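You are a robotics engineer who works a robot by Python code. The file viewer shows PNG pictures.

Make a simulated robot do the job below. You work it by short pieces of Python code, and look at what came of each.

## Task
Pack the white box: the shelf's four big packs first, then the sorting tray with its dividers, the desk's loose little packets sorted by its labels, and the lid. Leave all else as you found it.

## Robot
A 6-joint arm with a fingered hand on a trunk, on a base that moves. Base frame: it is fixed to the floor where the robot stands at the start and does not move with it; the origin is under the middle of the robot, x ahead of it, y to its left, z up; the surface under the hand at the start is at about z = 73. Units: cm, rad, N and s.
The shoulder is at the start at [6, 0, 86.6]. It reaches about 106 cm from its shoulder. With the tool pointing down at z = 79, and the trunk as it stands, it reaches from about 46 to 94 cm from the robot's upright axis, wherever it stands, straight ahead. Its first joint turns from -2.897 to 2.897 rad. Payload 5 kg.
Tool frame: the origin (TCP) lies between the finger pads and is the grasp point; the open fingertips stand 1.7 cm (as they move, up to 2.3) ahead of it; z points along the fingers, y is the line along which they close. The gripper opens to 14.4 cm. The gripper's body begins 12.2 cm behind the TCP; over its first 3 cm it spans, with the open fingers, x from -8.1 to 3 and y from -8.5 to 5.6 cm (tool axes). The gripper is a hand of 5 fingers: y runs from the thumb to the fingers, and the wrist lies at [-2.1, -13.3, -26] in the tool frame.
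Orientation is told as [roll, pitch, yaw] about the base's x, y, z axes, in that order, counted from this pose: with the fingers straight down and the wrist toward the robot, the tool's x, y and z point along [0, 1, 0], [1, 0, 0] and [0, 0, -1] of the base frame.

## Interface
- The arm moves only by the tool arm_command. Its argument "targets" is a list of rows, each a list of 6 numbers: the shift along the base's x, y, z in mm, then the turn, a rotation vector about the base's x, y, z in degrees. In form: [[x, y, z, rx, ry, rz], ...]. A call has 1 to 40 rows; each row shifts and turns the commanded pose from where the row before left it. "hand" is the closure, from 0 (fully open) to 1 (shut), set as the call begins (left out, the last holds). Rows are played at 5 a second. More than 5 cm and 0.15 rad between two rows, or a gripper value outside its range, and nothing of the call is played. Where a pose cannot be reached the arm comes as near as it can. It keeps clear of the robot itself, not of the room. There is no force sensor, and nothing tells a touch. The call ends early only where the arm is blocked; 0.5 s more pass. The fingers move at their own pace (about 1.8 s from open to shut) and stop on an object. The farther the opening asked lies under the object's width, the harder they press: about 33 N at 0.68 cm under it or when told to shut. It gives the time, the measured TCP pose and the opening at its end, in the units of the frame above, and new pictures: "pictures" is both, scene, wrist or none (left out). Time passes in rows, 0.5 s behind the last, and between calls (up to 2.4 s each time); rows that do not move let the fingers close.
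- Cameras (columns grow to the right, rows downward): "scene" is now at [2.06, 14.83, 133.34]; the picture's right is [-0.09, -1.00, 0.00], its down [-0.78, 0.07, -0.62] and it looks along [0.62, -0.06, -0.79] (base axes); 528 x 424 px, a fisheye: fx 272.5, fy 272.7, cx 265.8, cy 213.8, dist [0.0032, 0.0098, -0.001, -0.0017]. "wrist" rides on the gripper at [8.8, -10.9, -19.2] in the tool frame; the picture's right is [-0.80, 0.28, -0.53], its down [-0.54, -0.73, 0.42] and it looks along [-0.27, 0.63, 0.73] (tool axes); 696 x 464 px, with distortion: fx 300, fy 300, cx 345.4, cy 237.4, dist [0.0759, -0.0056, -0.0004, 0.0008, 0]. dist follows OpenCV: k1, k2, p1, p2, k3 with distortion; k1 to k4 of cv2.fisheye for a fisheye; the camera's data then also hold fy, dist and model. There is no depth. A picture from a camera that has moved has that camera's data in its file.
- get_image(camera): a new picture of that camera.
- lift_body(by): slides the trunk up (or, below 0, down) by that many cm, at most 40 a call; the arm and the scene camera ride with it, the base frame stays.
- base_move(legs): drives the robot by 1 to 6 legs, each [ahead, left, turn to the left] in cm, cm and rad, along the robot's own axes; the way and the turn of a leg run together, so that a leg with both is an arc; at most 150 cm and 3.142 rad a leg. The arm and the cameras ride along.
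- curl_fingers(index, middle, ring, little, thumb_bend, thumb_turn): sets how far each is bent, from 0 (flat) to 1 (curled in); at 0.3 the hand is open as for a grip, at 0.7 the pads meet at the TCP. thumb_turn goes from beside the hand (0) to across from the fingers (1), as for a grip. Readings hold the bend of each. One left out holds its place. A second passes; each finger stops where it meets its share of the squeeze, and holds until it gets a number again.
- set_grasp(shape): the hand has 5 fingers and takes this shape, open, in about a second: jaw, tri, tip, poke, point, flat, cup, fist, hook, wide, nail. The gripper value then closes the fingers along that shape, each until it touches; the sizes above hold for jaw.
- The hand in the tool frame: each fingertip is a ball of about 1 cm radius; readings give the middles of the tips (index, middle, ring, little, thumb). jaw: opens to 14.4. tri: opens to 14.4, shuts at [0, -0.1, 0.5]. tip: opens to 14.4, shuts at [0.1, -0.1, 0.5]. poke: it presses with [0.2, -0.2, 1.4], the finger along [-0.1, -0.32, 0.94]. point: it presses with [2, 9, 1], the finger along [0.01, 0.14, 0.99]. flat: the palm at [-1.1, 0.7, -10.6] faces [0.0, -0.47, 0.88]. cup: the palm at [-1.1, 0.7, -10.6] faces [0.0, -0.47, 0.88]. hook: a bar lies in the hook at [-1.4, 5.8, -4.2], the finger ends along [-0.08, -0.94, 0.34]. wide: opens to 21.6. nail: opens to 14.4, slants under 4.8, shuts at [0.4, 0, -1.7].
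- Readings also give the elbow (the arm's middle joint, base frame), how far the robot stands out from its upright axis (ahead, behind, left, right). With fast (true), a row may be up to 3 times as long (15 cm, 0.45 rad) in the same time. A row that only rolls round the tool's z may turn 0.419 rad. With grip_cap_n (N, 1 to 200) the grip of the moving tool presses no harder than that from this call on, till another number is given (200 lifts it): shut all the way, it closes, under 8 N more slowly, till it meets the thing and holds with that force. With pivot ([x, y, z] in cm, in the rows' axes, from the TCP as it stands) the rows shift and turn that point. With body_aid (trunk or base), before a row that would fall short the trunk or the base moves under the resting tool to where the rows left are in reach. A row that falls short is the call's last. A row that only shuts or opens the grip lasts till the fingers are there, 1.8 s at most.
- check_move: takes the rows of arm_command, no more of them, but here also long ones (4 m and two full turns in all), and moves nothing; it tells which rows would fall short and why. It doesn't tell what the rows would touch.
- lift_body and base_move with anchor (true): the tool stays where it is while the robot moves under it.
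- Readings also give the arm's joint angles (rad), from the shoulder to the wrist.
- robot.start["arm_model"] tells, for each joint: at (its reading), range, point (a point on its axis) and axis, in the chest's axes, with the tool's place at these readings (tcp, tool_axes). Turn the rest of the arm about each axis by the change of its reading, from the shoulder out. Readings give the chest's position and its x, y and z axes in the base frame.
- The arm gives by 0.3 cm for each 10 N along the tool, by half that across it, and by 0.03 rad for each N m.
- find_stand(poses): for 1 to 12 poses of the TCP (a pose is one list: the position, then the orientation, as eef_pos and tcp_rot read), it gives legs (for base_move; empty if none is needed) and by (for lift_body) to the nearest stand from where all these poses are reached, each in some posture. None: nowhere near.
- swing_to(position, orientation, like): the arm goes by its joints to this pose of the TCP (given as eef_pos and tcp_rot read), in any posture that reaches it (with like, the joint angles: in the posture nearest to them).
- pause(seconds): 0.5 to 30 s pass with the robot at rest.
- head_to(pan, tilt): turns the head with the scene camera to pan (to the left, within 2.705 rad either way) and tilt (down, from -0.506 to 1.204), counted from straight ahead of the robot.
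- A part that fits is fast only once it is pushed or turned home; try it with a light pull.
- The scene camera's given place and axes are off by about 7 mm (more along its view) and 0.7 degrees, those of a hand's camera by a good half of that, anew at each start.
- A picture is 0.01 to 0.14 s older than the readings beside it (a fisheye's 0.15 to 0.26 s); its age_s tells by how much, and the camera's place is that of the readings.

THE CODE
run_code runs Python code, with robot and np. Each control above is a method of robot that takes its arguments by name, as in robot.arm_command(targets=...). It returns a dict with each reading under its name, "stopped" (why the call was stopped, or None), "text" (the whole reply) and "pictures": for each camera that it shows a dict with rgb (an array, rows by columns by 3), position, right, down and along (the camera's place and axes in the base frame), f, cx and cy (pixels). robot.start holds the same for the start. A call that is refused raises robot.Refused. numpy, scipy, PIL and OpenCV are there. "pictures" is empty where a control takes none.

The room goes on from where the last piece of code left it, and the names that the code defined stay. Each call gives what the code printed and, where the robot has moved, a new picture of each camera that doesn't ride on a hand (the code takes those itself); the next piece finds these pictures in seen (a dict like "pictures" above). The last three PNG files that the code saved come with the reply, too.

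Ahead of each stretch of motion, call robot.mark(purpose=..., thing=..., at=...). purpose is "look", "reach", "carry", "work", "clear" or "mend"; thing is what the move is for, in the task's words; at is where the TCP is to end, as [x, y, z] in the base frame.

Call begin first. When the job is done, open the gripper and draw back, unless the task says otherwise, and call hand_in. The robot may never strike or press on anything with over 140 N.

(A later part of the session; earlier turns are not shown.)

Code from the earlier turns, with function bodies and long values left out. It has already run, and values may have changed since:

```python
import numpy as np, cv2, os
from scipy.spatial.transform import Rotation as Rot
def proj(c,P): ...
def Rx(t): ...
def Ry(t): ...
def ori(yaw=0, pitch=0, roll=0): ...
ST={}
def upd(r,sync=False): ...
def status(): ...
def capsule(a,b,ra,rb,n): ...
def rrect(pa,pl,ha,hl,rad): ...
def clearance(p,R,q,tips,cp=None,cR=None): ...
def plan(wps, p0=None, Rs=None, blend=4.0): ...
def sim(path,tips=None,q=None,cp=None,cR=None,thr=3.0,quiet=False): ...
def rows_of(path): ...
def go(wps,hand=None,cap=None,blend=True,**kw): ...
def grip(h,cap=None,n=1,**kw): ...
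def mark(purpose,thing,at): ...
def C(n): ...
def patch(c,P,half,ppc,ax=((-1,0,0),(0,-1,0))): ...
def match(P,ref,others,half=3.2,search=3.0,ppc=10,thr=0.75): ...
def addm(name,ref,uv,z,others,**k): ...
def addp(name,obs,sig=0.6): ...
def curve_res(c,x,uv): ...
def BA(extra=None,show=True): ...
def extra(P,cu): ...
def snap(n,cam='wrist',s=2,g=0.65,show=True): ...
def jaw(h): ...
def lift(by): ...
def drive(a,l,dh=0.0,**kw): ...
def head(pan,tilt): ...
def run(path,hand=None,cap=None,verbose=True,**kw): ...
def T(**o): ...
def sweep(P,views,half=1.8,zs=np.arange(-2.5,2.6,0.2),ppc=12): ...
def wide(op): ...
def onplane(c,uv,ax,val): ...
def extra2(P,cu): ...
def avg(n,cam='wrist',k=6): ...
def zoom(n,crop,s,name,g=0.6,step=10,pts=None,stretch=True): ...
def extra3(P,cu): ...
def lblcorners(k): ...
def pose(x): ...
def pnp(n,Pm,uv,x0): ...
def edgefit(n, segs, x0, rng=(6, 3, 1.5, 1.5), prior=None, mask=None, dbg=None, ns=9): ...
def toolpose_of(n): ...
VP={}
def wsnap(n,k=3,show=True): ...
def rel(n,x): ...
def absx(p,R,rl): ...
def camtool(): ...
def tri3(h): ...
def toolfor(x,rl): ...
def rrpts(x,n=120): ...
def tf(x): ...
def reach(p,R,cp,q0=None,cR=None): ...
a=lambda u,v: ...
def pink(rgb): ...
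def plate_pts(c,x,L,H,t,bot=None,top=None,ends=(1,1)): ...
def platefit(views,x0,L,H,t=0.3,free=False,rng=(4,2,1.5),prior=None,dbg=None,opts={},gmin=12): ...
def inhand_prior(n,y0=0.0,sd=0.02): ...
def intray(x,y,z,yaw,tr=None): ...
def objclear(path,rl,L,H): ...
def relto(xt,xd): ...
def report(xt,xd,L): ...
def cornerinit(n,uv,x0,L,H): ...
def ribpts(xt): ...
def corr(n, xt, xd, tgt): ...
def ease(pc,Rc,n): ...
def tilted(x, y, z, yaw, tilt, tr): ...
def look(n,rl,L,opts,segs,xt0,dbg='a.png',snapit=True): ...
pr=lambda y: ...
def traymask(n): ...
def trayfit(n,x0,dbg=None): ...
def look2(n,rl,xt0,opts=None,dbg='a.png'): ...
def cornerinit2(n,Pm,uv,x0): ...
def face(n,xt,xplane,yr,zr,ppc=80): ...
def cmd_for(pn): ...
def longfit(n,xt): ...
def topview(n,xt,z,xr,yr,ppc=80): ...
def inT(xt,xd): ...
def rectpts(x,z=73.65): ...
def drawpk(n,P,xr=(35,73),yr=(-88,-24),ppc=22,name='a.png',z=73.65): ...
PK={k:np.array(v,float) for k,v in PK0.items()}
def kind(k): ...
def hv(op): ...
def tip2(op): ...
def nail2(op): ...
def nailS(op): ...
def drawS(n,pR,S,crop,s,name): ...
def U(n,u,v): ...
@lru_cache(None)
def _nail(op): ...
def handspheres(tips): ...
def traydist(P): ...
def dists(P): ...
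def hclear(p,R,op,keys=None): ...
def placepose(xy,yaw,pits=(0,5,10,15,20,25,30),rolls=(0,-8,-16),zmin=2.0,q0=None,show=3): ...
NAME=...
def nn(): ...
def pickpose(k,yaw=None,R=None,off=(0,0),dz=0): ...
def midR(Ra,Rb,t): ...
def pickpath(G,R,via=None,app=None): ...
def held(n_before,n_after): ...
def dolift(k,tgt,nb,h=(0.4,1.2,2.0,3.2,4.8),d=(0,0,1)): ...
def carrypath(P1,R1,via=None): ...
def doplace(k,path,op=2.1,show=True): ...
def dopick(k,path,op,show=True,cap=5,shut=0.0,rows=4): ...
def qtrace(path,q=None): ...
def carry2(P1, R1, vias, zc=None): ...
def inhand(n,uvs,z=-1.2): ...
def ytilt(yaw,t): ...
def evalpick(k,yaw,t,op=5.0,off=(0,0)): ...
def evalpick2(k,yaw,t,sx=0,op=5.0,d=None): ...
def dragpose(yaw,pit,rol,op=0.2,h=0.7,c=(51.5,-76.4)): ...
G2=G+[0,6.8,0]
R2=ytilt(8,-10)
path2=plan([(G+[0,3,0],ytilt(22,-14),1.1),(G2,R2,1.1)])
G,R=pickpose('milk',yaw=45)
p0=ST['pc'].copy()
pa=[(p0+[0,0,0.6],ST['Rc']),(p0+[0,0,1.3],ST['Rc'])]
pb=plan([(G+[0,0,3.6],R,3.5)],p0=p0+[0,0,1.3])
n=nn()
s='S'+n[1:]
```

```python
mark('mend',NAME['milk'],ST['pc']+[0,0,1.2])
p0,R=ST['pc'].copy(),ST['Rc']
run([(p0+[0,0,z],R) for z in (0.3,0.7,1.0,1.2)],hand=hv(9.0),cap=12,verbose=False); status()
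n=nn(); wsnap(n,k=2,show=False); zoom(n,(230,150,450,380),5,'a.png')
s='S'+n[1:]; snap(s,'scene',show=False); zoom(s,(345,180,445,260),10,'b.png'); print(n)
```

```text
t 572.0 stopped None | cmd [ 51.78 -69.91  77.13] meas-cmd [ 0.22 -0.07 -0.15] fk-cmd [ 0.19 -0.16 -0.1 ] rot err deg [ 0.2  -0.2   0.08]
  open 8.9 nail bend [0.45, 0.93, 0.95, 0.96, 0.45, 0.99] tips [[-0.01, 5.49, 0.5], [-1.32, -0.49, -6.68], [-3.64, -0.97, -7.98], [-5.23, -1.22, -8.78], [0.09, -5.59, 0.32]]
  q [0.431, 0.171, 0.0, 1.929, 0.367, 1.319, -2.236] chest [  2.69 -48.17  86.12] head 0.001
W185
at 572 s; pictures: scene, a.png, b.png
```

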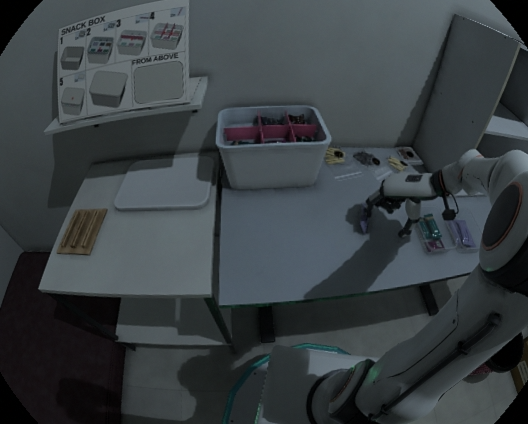

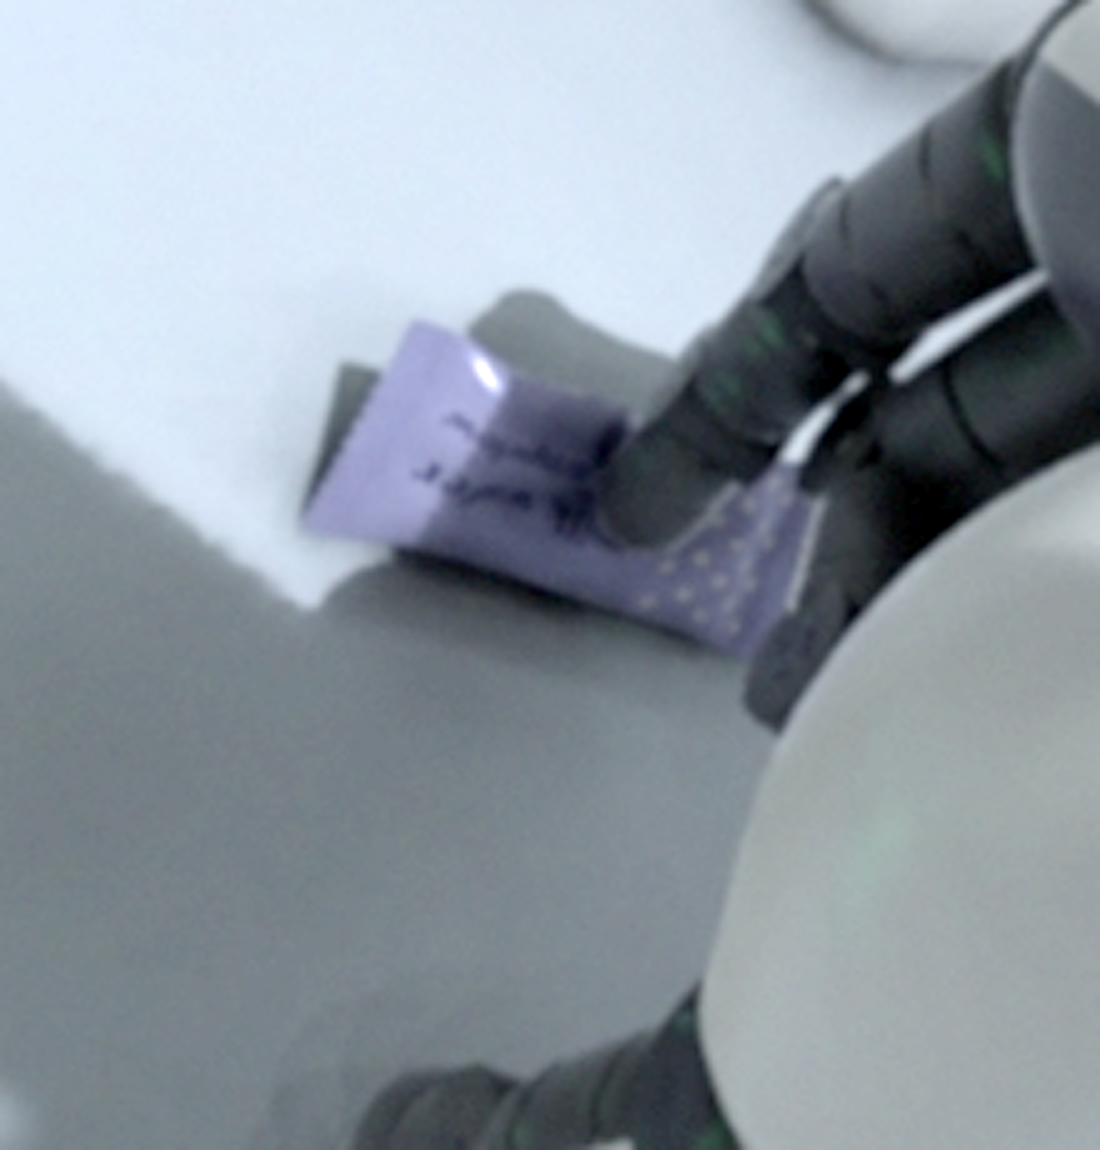

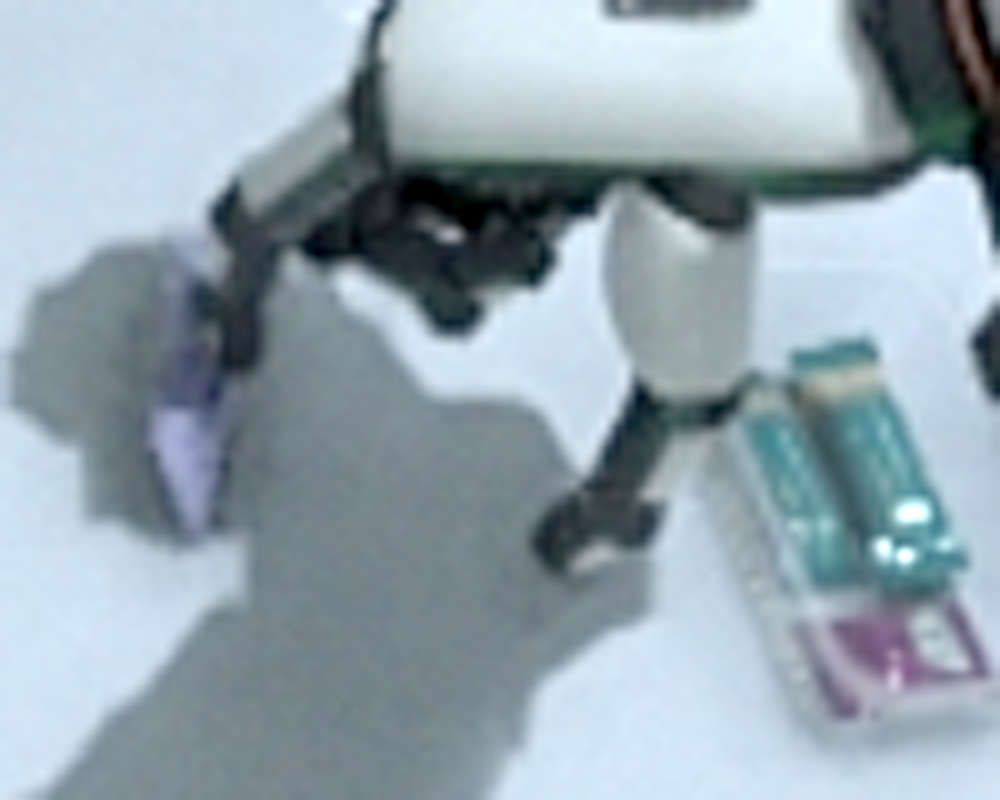

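```python
r=robot.set_grasp(shape='tri'); upd(r); status()
n=nn(); wsnap(n,k=2,show=False); zoom(n,(230,130,470,380),4.5,'a.png')
s='S'+n[1:]; snap(s,'scene',show=False); zoom(s,(335,175,445,260),10,'b.png'); print(n)
```

```text
t 573.1 stopped None | cmd [ 51.78 -69.91  77.13] meas-cmd [ 0.21 -0.06 -0.19] fk-cmd [ 0.13 -0.12 -0.2 ] rot err deg [ 0.2  -0.04  0.08]
  open 13.74 tri bend [0.3, 0.32, 0.95, 0.96, 0.32, 0.97] tips [[1.2, 8.25, 0.47], [-1.28, 7.69, 0.61], [-3.64, -0.97, -7.98], [-5.23, -1.22, -8.78], [0.04, -8.22, 0.27]]
  q [0.431, 0.173, 0.0, 1.929, 0.365, 1.321, -2.236] chest [  2.69 -48.17  86.12] head 0.001
W186
at 574 s; pictures: scene, a.png, b.png
```

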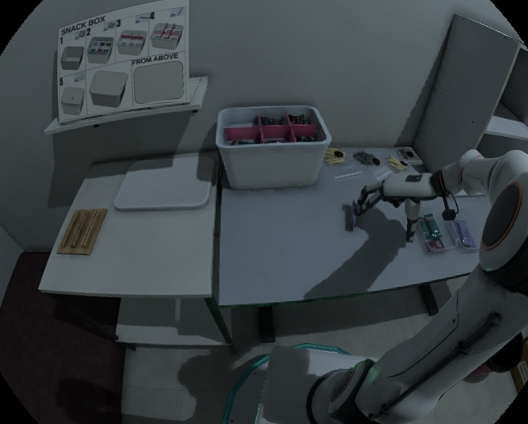

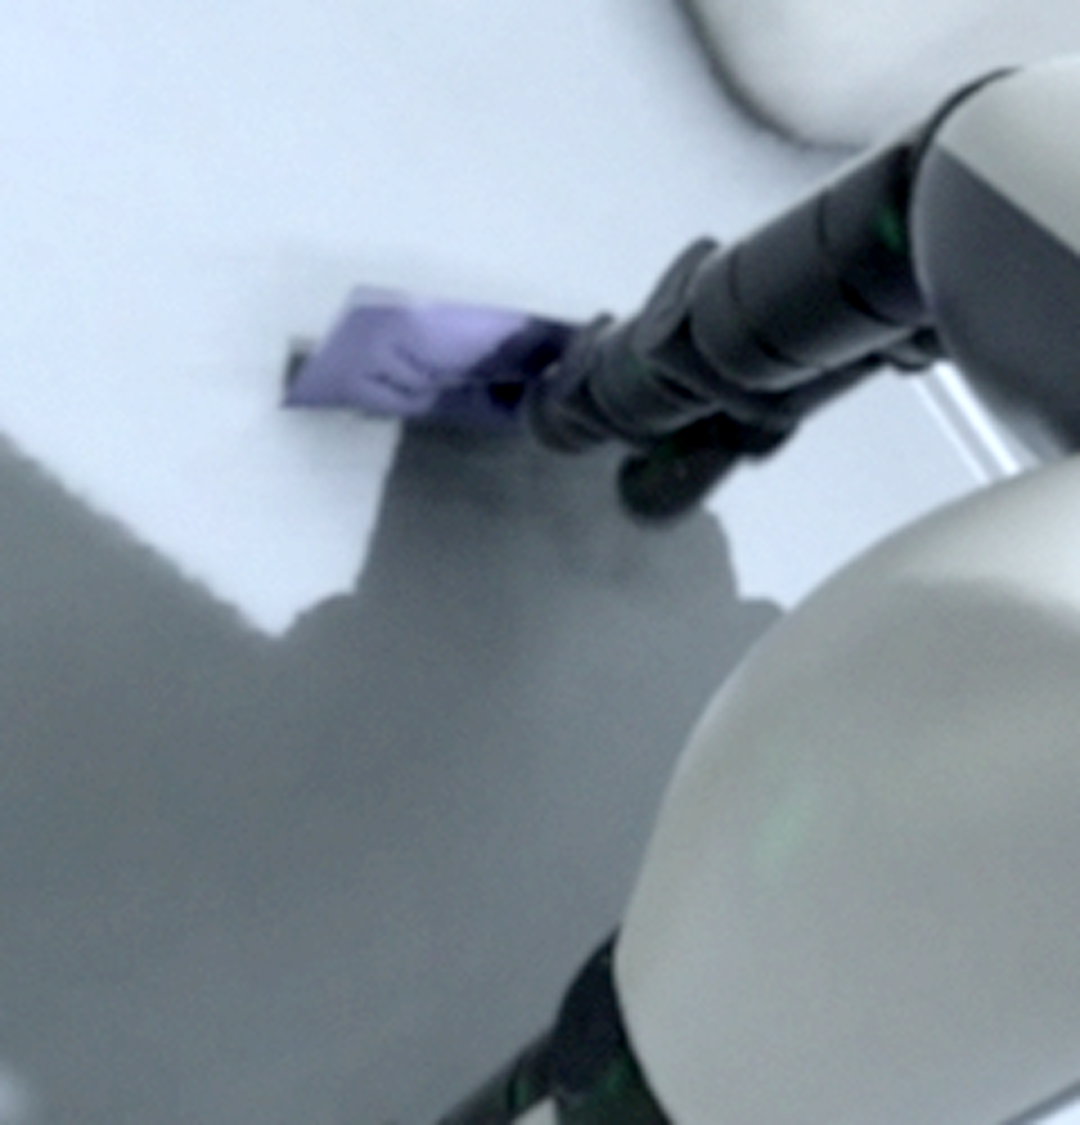

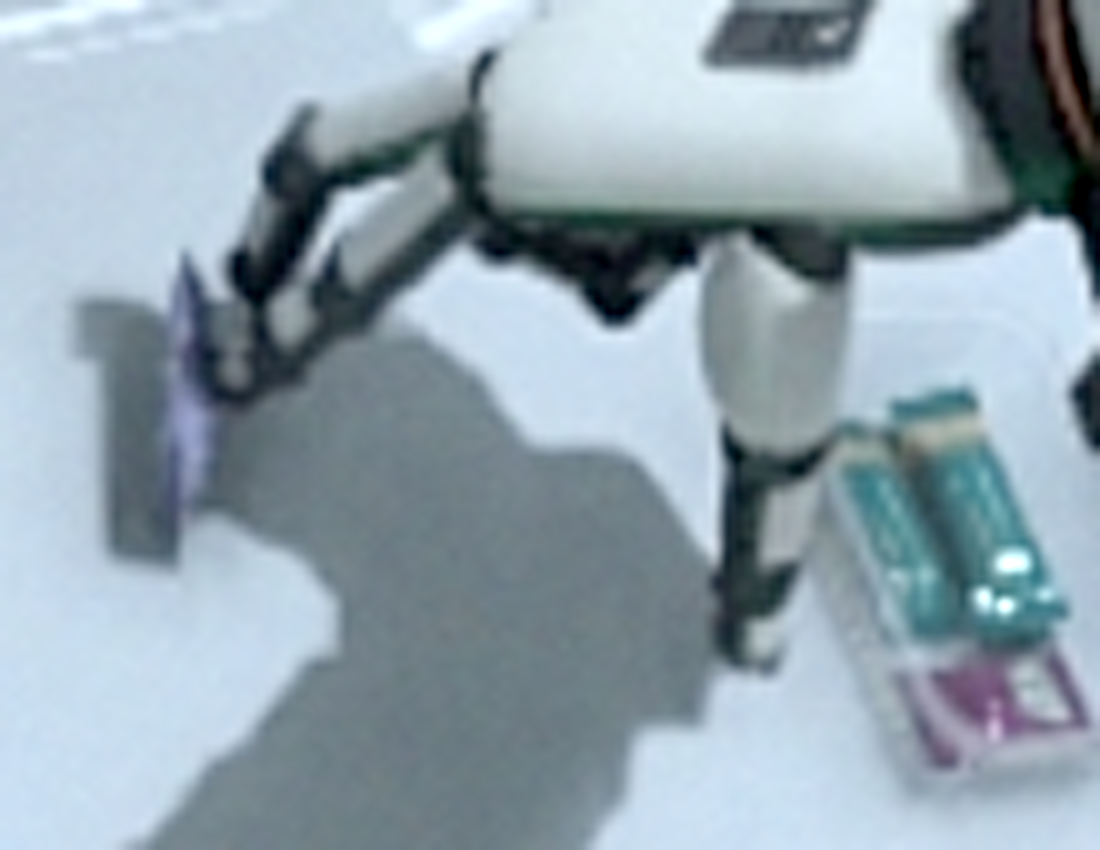

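```python
n=nn(); wsnap(n,k=3,show=False); zoom(n,(270,160,410,270),8,'a.png')
s='S'+n[1:]; snap(s,'scene',show=False); zoom(s,(335,185,385,240),18,'b.png'); print(n)
```

```text
W187
at 576 s; pictures: a.png, b.png
```

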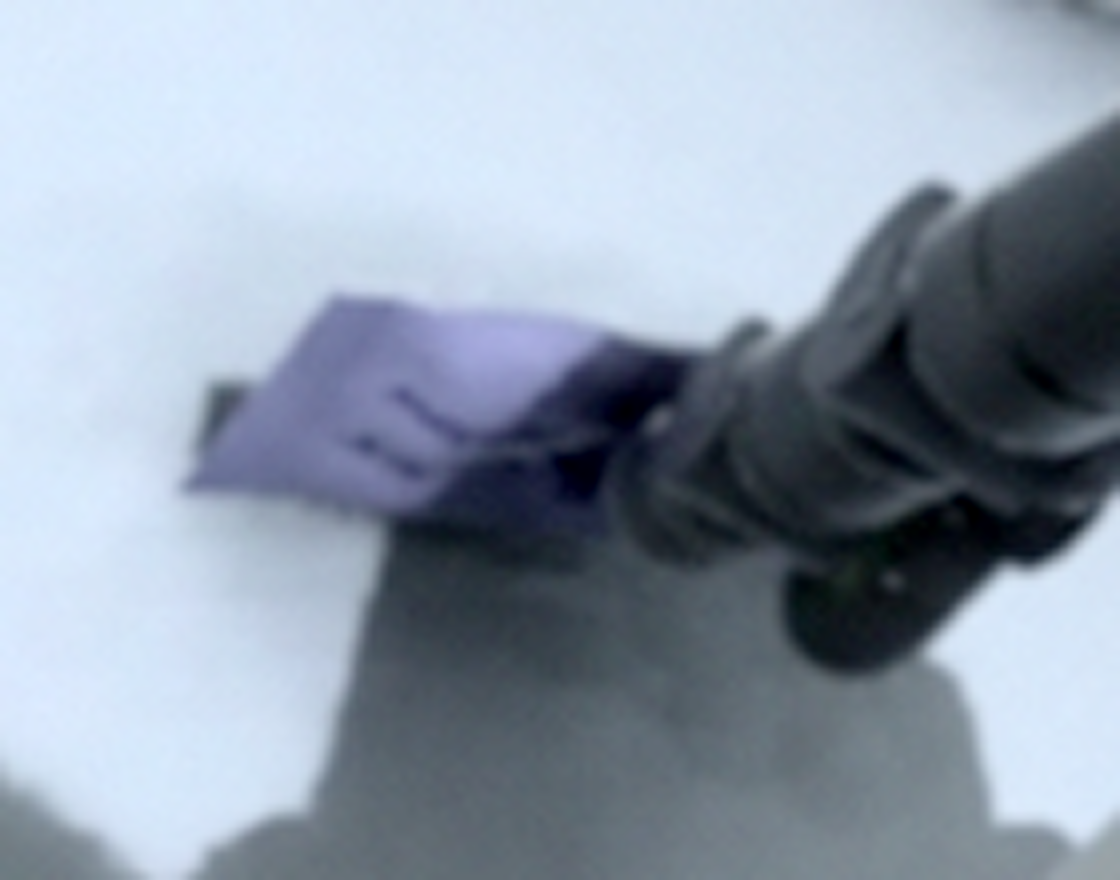

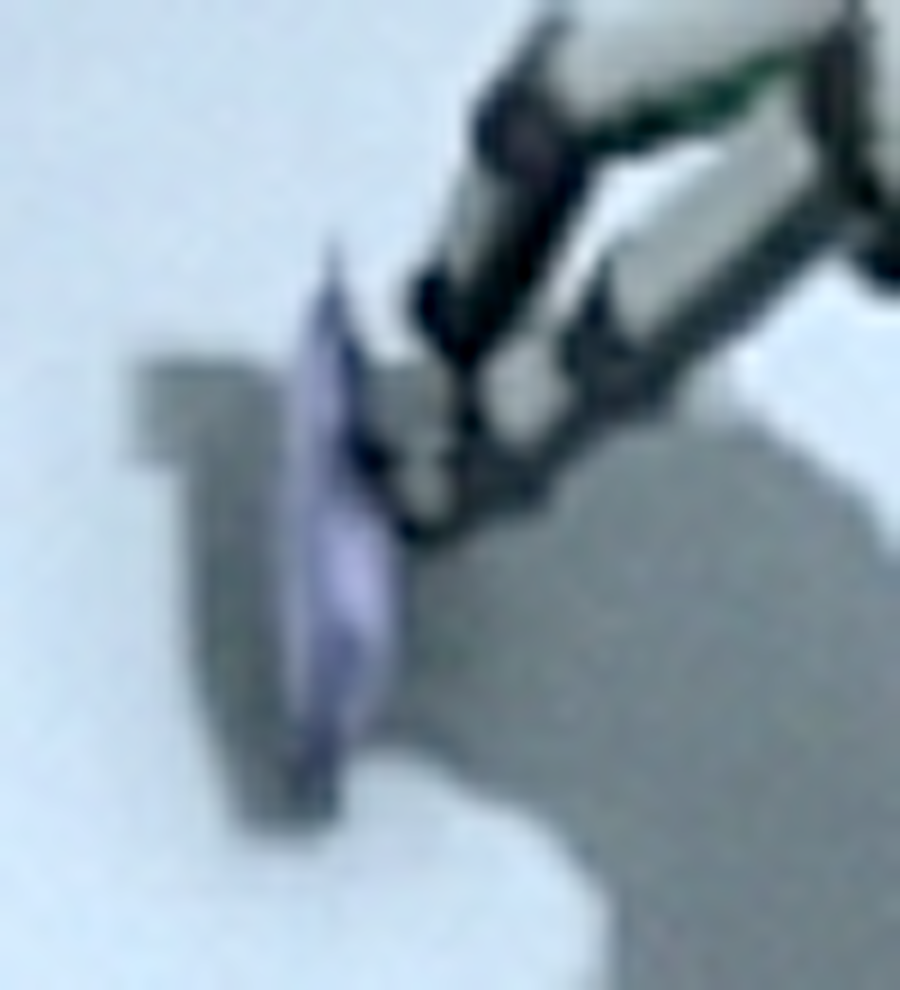

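```python
r=robot.curl_fingers(index=0.78); upd(r); status()
def look2(c1=(230,150,470,390),s1=4.5,c2=(345,180,445,260),s2=10):
    n=nn(); wsnap(n,k=2,show=False); zoom(n,c1,s1,'a.png')
    s='S'+n[1:]; snap(s,'scene',show=False); zoom(s,c2,s2,'b.png'); print(n); return n
n=look2()
```

```text
t 577.5 stopped None | cmd [ 51.78 -69.91  77.13] meas-cmd [ 0.21 -0.07 -0.17] fk-cmd [ 0.17 -0.11 -0.18] rot err deg [ 0.28 -0.12  0.08]
  open 12.81 fingers bend [0.4, 0.3, 0.95, 0.96, 0.31, 0.97] tips [[1.47, 6.03, 0.9], [-1.15, 8.2, 0.48], [-3.64, -0.97, -7.98], [-5.23, -1.22, -8.78], [0.0, -8.28, 0.25]]
  q [0.431, 0.173, 0.0, 1.929, 0.367, 1.321, -2.238] chest [  2.69 -48.17  86.12] head 0.001
W188
at 579 s; pictures: scene, a.png, b.png
```

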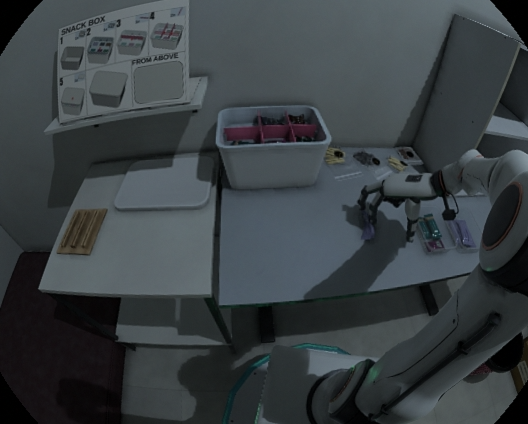

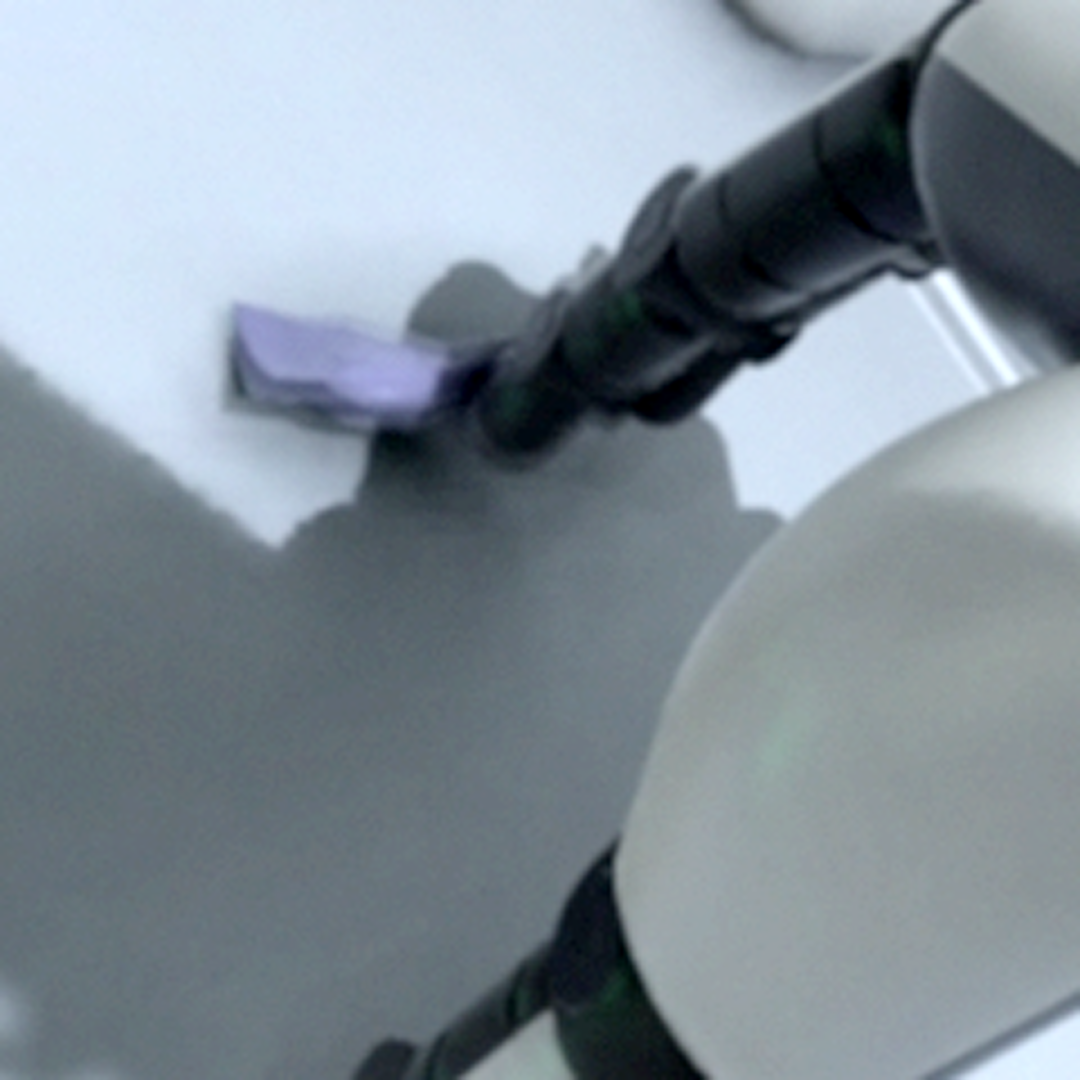

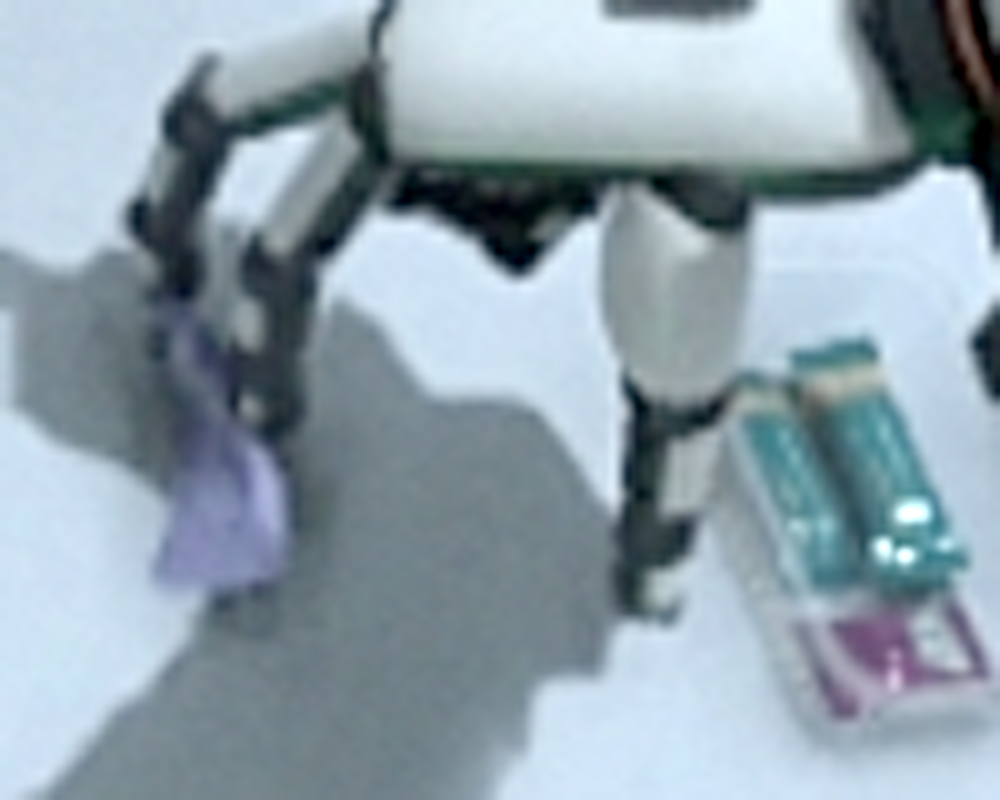

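```python
r=robot.get_image(camera='wrist'); print({k_:r[k_] for k_ in r if k_ in('bend','fingertips','clock','opening')})
n=look2()
r=robot.get_image(camera='wrist'); print({k_:r[k_] for k_ in r if k_ in('bend','fingertips','clock','opening')})
```

```text
{}
W189
{}
at 583 s; pictures: a.png, b.png
```

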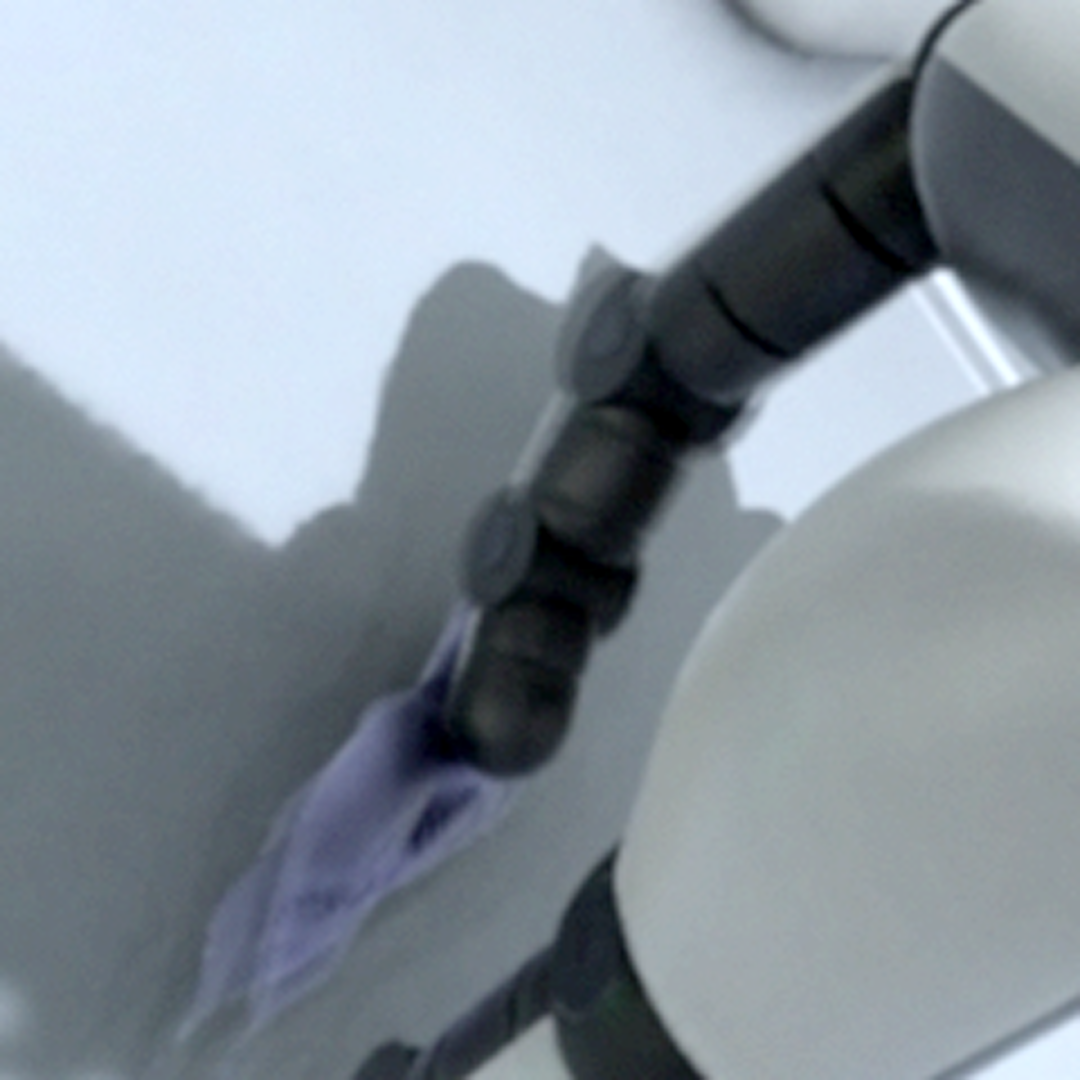

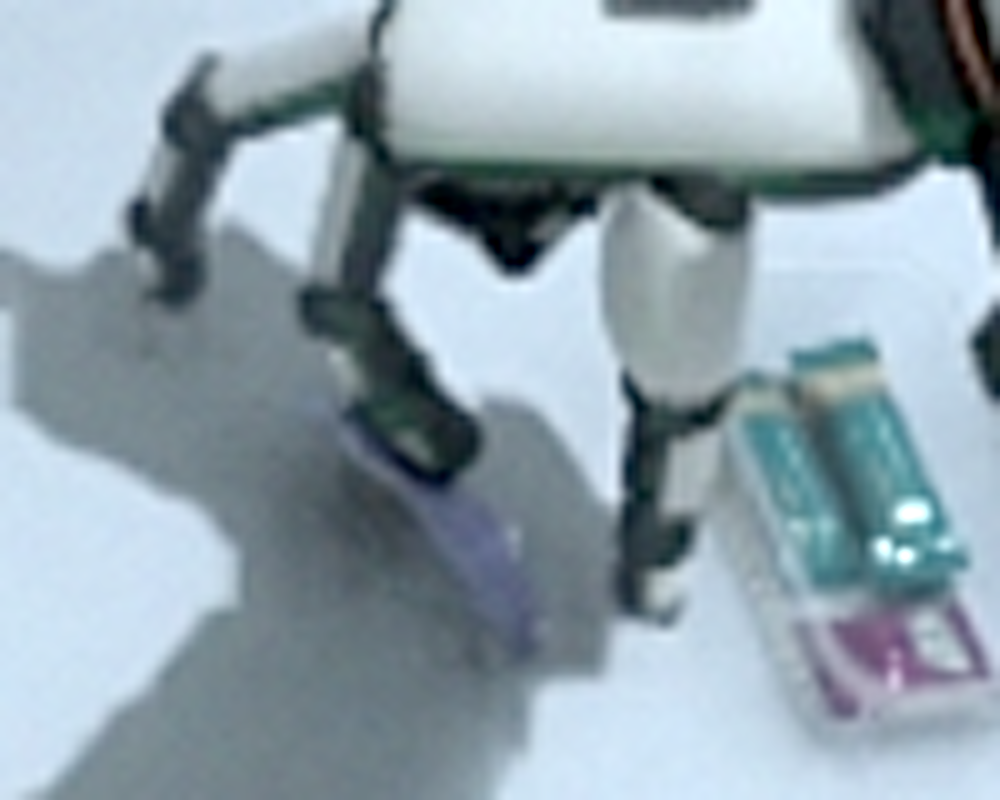

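```python
n=look2(c1=(220,190,460,430),c2=(350,190,440,265),s2=12)
```

```text
W190
at 585 s; pictures: a.png, b.png
```

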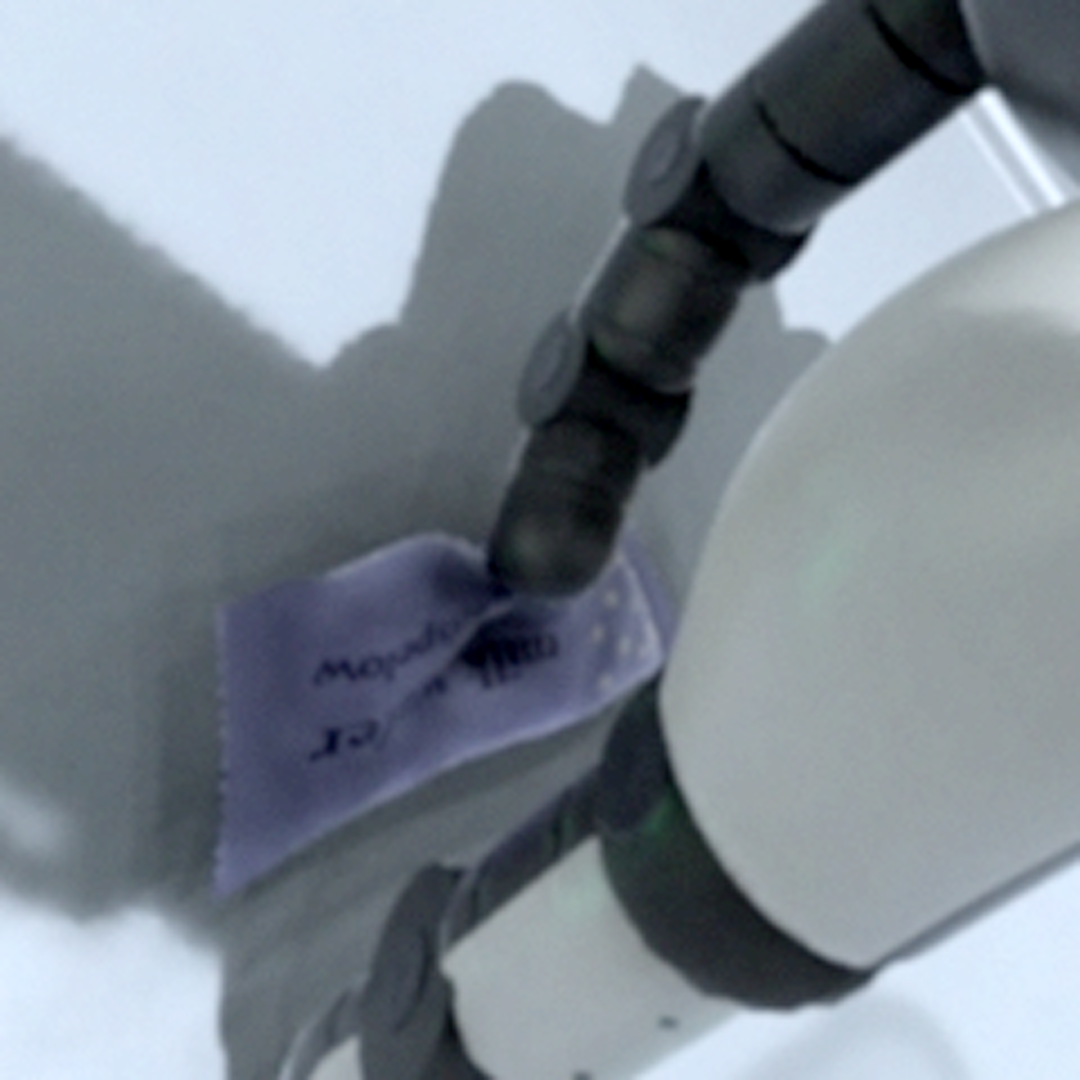

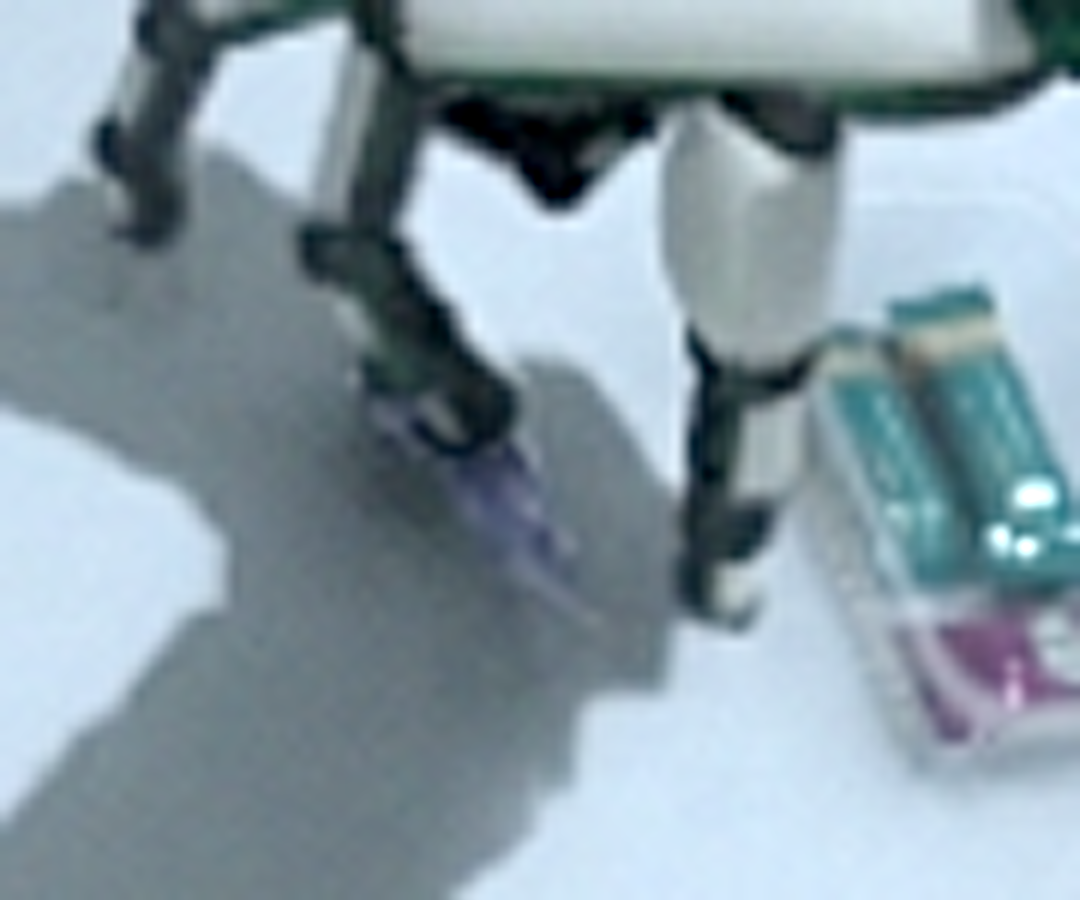

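```python
r=robot.pause(seconds=0.5); upd(r); status()
n=look2(c1=(220,190,460,430),c2=(365,200,425,255),s2=18)
```

```text
t 585.1 stopped None | cmd [ 51.78 -69.91  77.13] meas-cmd [ 0.21 -0.07 -0.18] fk-cmd [ 0.17 -0.11 -0.18] rot err deg [ 0.28 -0.12  0.08]
  open 5.67 fingers bend [0.78, 0.3, 0.95, 0.96, 0.32, 0.97] tips [[0.68, -1.37, -1.28], [-1.15, 8.2, 0.48], [-3.64, -0.97, -7.98], [-5.23, -1.22, -8.78], [0.0, -8.28, 0.25]]
  q [0.431, 0.173, 0.0, 1.929, 0.367, 1.321, -2.238] chest [  2.69 -48.17  86.12] head 0.001
W191
at 585 s; pictures: scene, a.png, b.png
```

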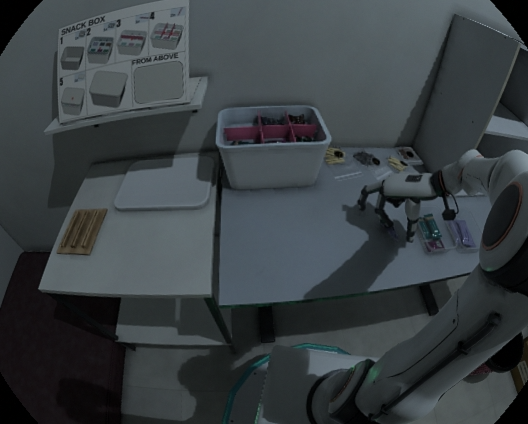

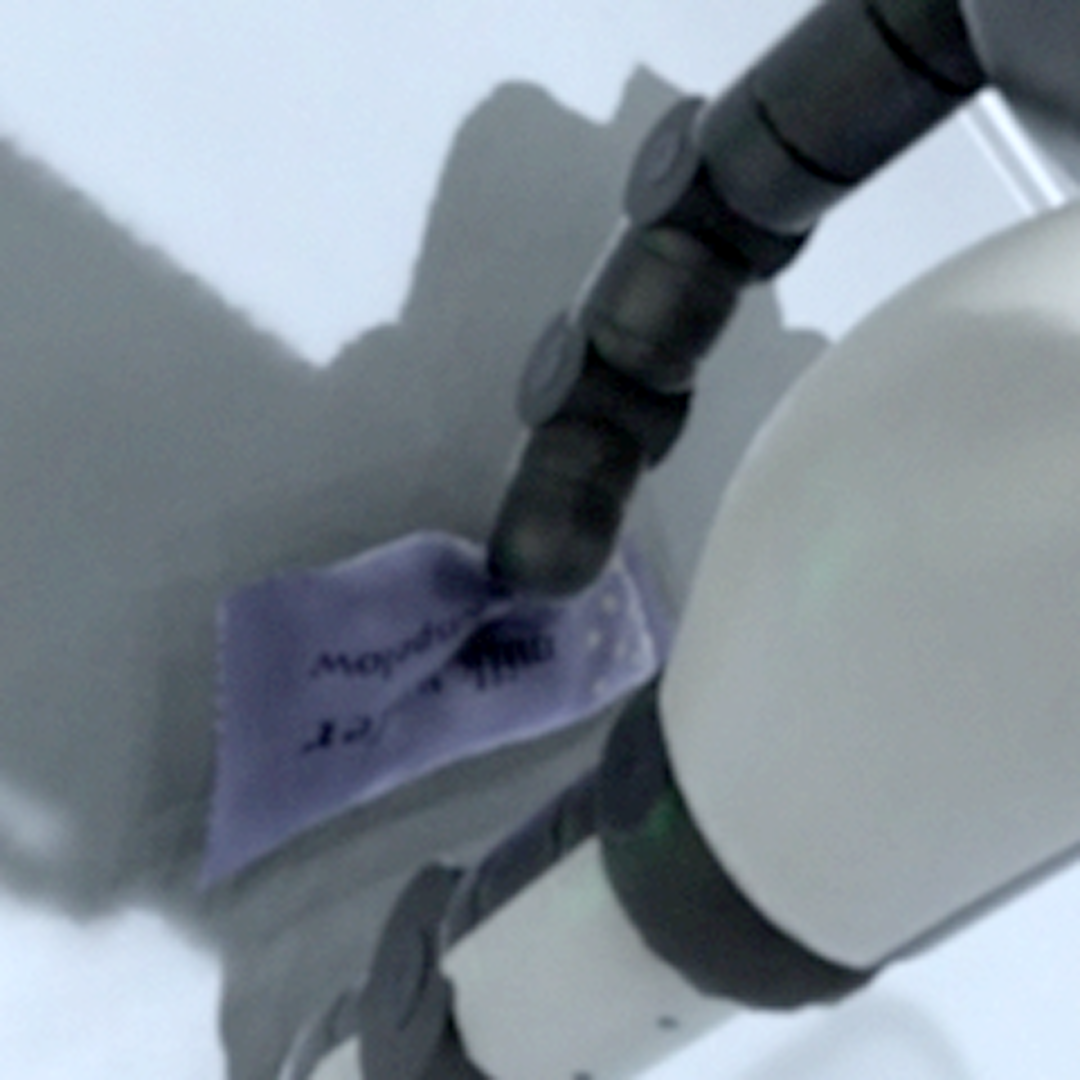

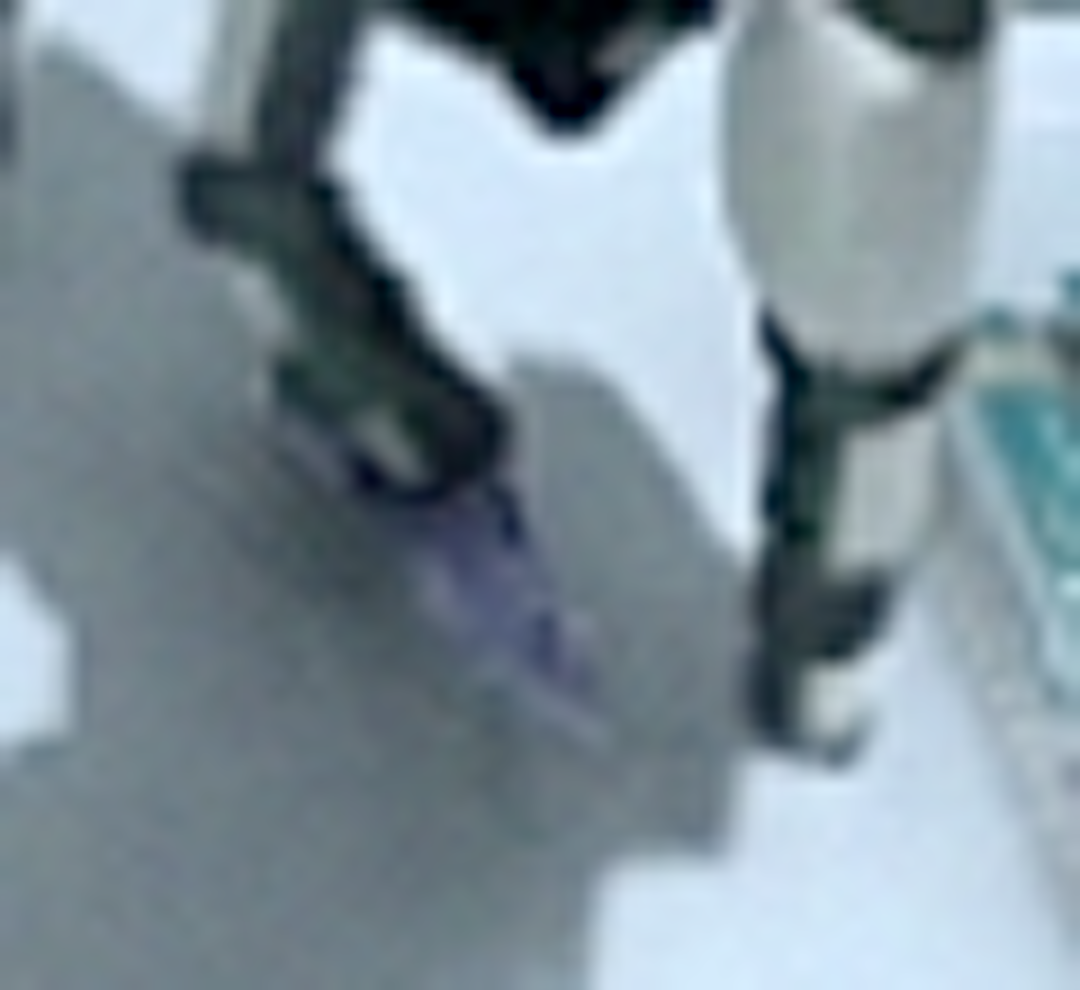

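```python
from scipy.optimize import least_squares
def fitrect(n,uvs,L=10.0,W=3.9,x0=None,extra=None):
    p,R=VP[n]; c=C(n); Pm=np.array([[L/2,W/2,0],[L/2,-W/2,0],[-L/2,W/2,0],[-L/2,-W/2,0]])
    def pts(x): return x[:3]+Rot.from_rotvec(x[3:]).apply(Pm)
    def f(x):
        r_=(proj(c,p+pts(x)@R.T)-uvs).ravel()
        if extra: r_=np.r_[r_,(proj(C(extra[0]),p+pts(x)[[extra[1]]]@R.T)-extra[2]).ravel()]
        return r_
    out=[]
    for rx in (-0.7,0,0.7):
      for rz in (0,-0.7):
        s=least_squares(f,np.array([1,-2,1.5,rx,0,rz])); out.append((round(s.cost,1),pts(s.x).round(1).tolist()))
    return sorted(set((a_,str(b_)) for a_,b_ in out))
uv=np.array([(222,600),(205,885),(645,520),(675,660)])/4.5+(220,190)
for o in fitrect('W191',uv,extra=('S191',1,np.array([365+605/18,200+740/18]))): print(o)
print('desk at tool z',ST['p'][2]-73.2)
```

```text
(np.float64(64.7), '[[4.6, -4.0, 0.9], [2.4, -6.8, 2.5], [-2.8, 2.6, 2.5], [-5.0, -0.2, 4.1]]')
desk at tool z 3.75
at 585 s; pictures: none, as the robot has not moved
```

```python
r=robot.curl_fingers(index=0.85,middle=0.52,thumb_bend=0.4); r=robot.pause(seconds=1.5); upd(r); status()
n=look2(c1=(220,190,460,430),c2=(355,195,425,255),s2=16)
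```

```text
t 588.0 stopped None | cmd [ 51.78 -69.91  77.13] meas-cmd [ 0.21 -0.07 -0.18] fk-cmd [ 0.17 -0.11 -0.18] rot err deg [ 0.28 -0.12  0.08]
  open 4.29 fingers bend [0.83, 0.52, 0.95, 0.96, 0.43, 0.98] tips [[0.52, -2.1, -3.08], [-1.55, 4.3, 0.65], [-3.64, -0.97, -7.98], [-5.23, -1.22, -8.78], [0.34, -6.67, 0.42]]
  q [0.431, 0.173, 0.0, 1.929, 0.367, 1.321, -2.238] chest [  2.69 -48.17  86.12] head 0.001
W192
at 589 s; pictures: scene, a.png, b.png
```

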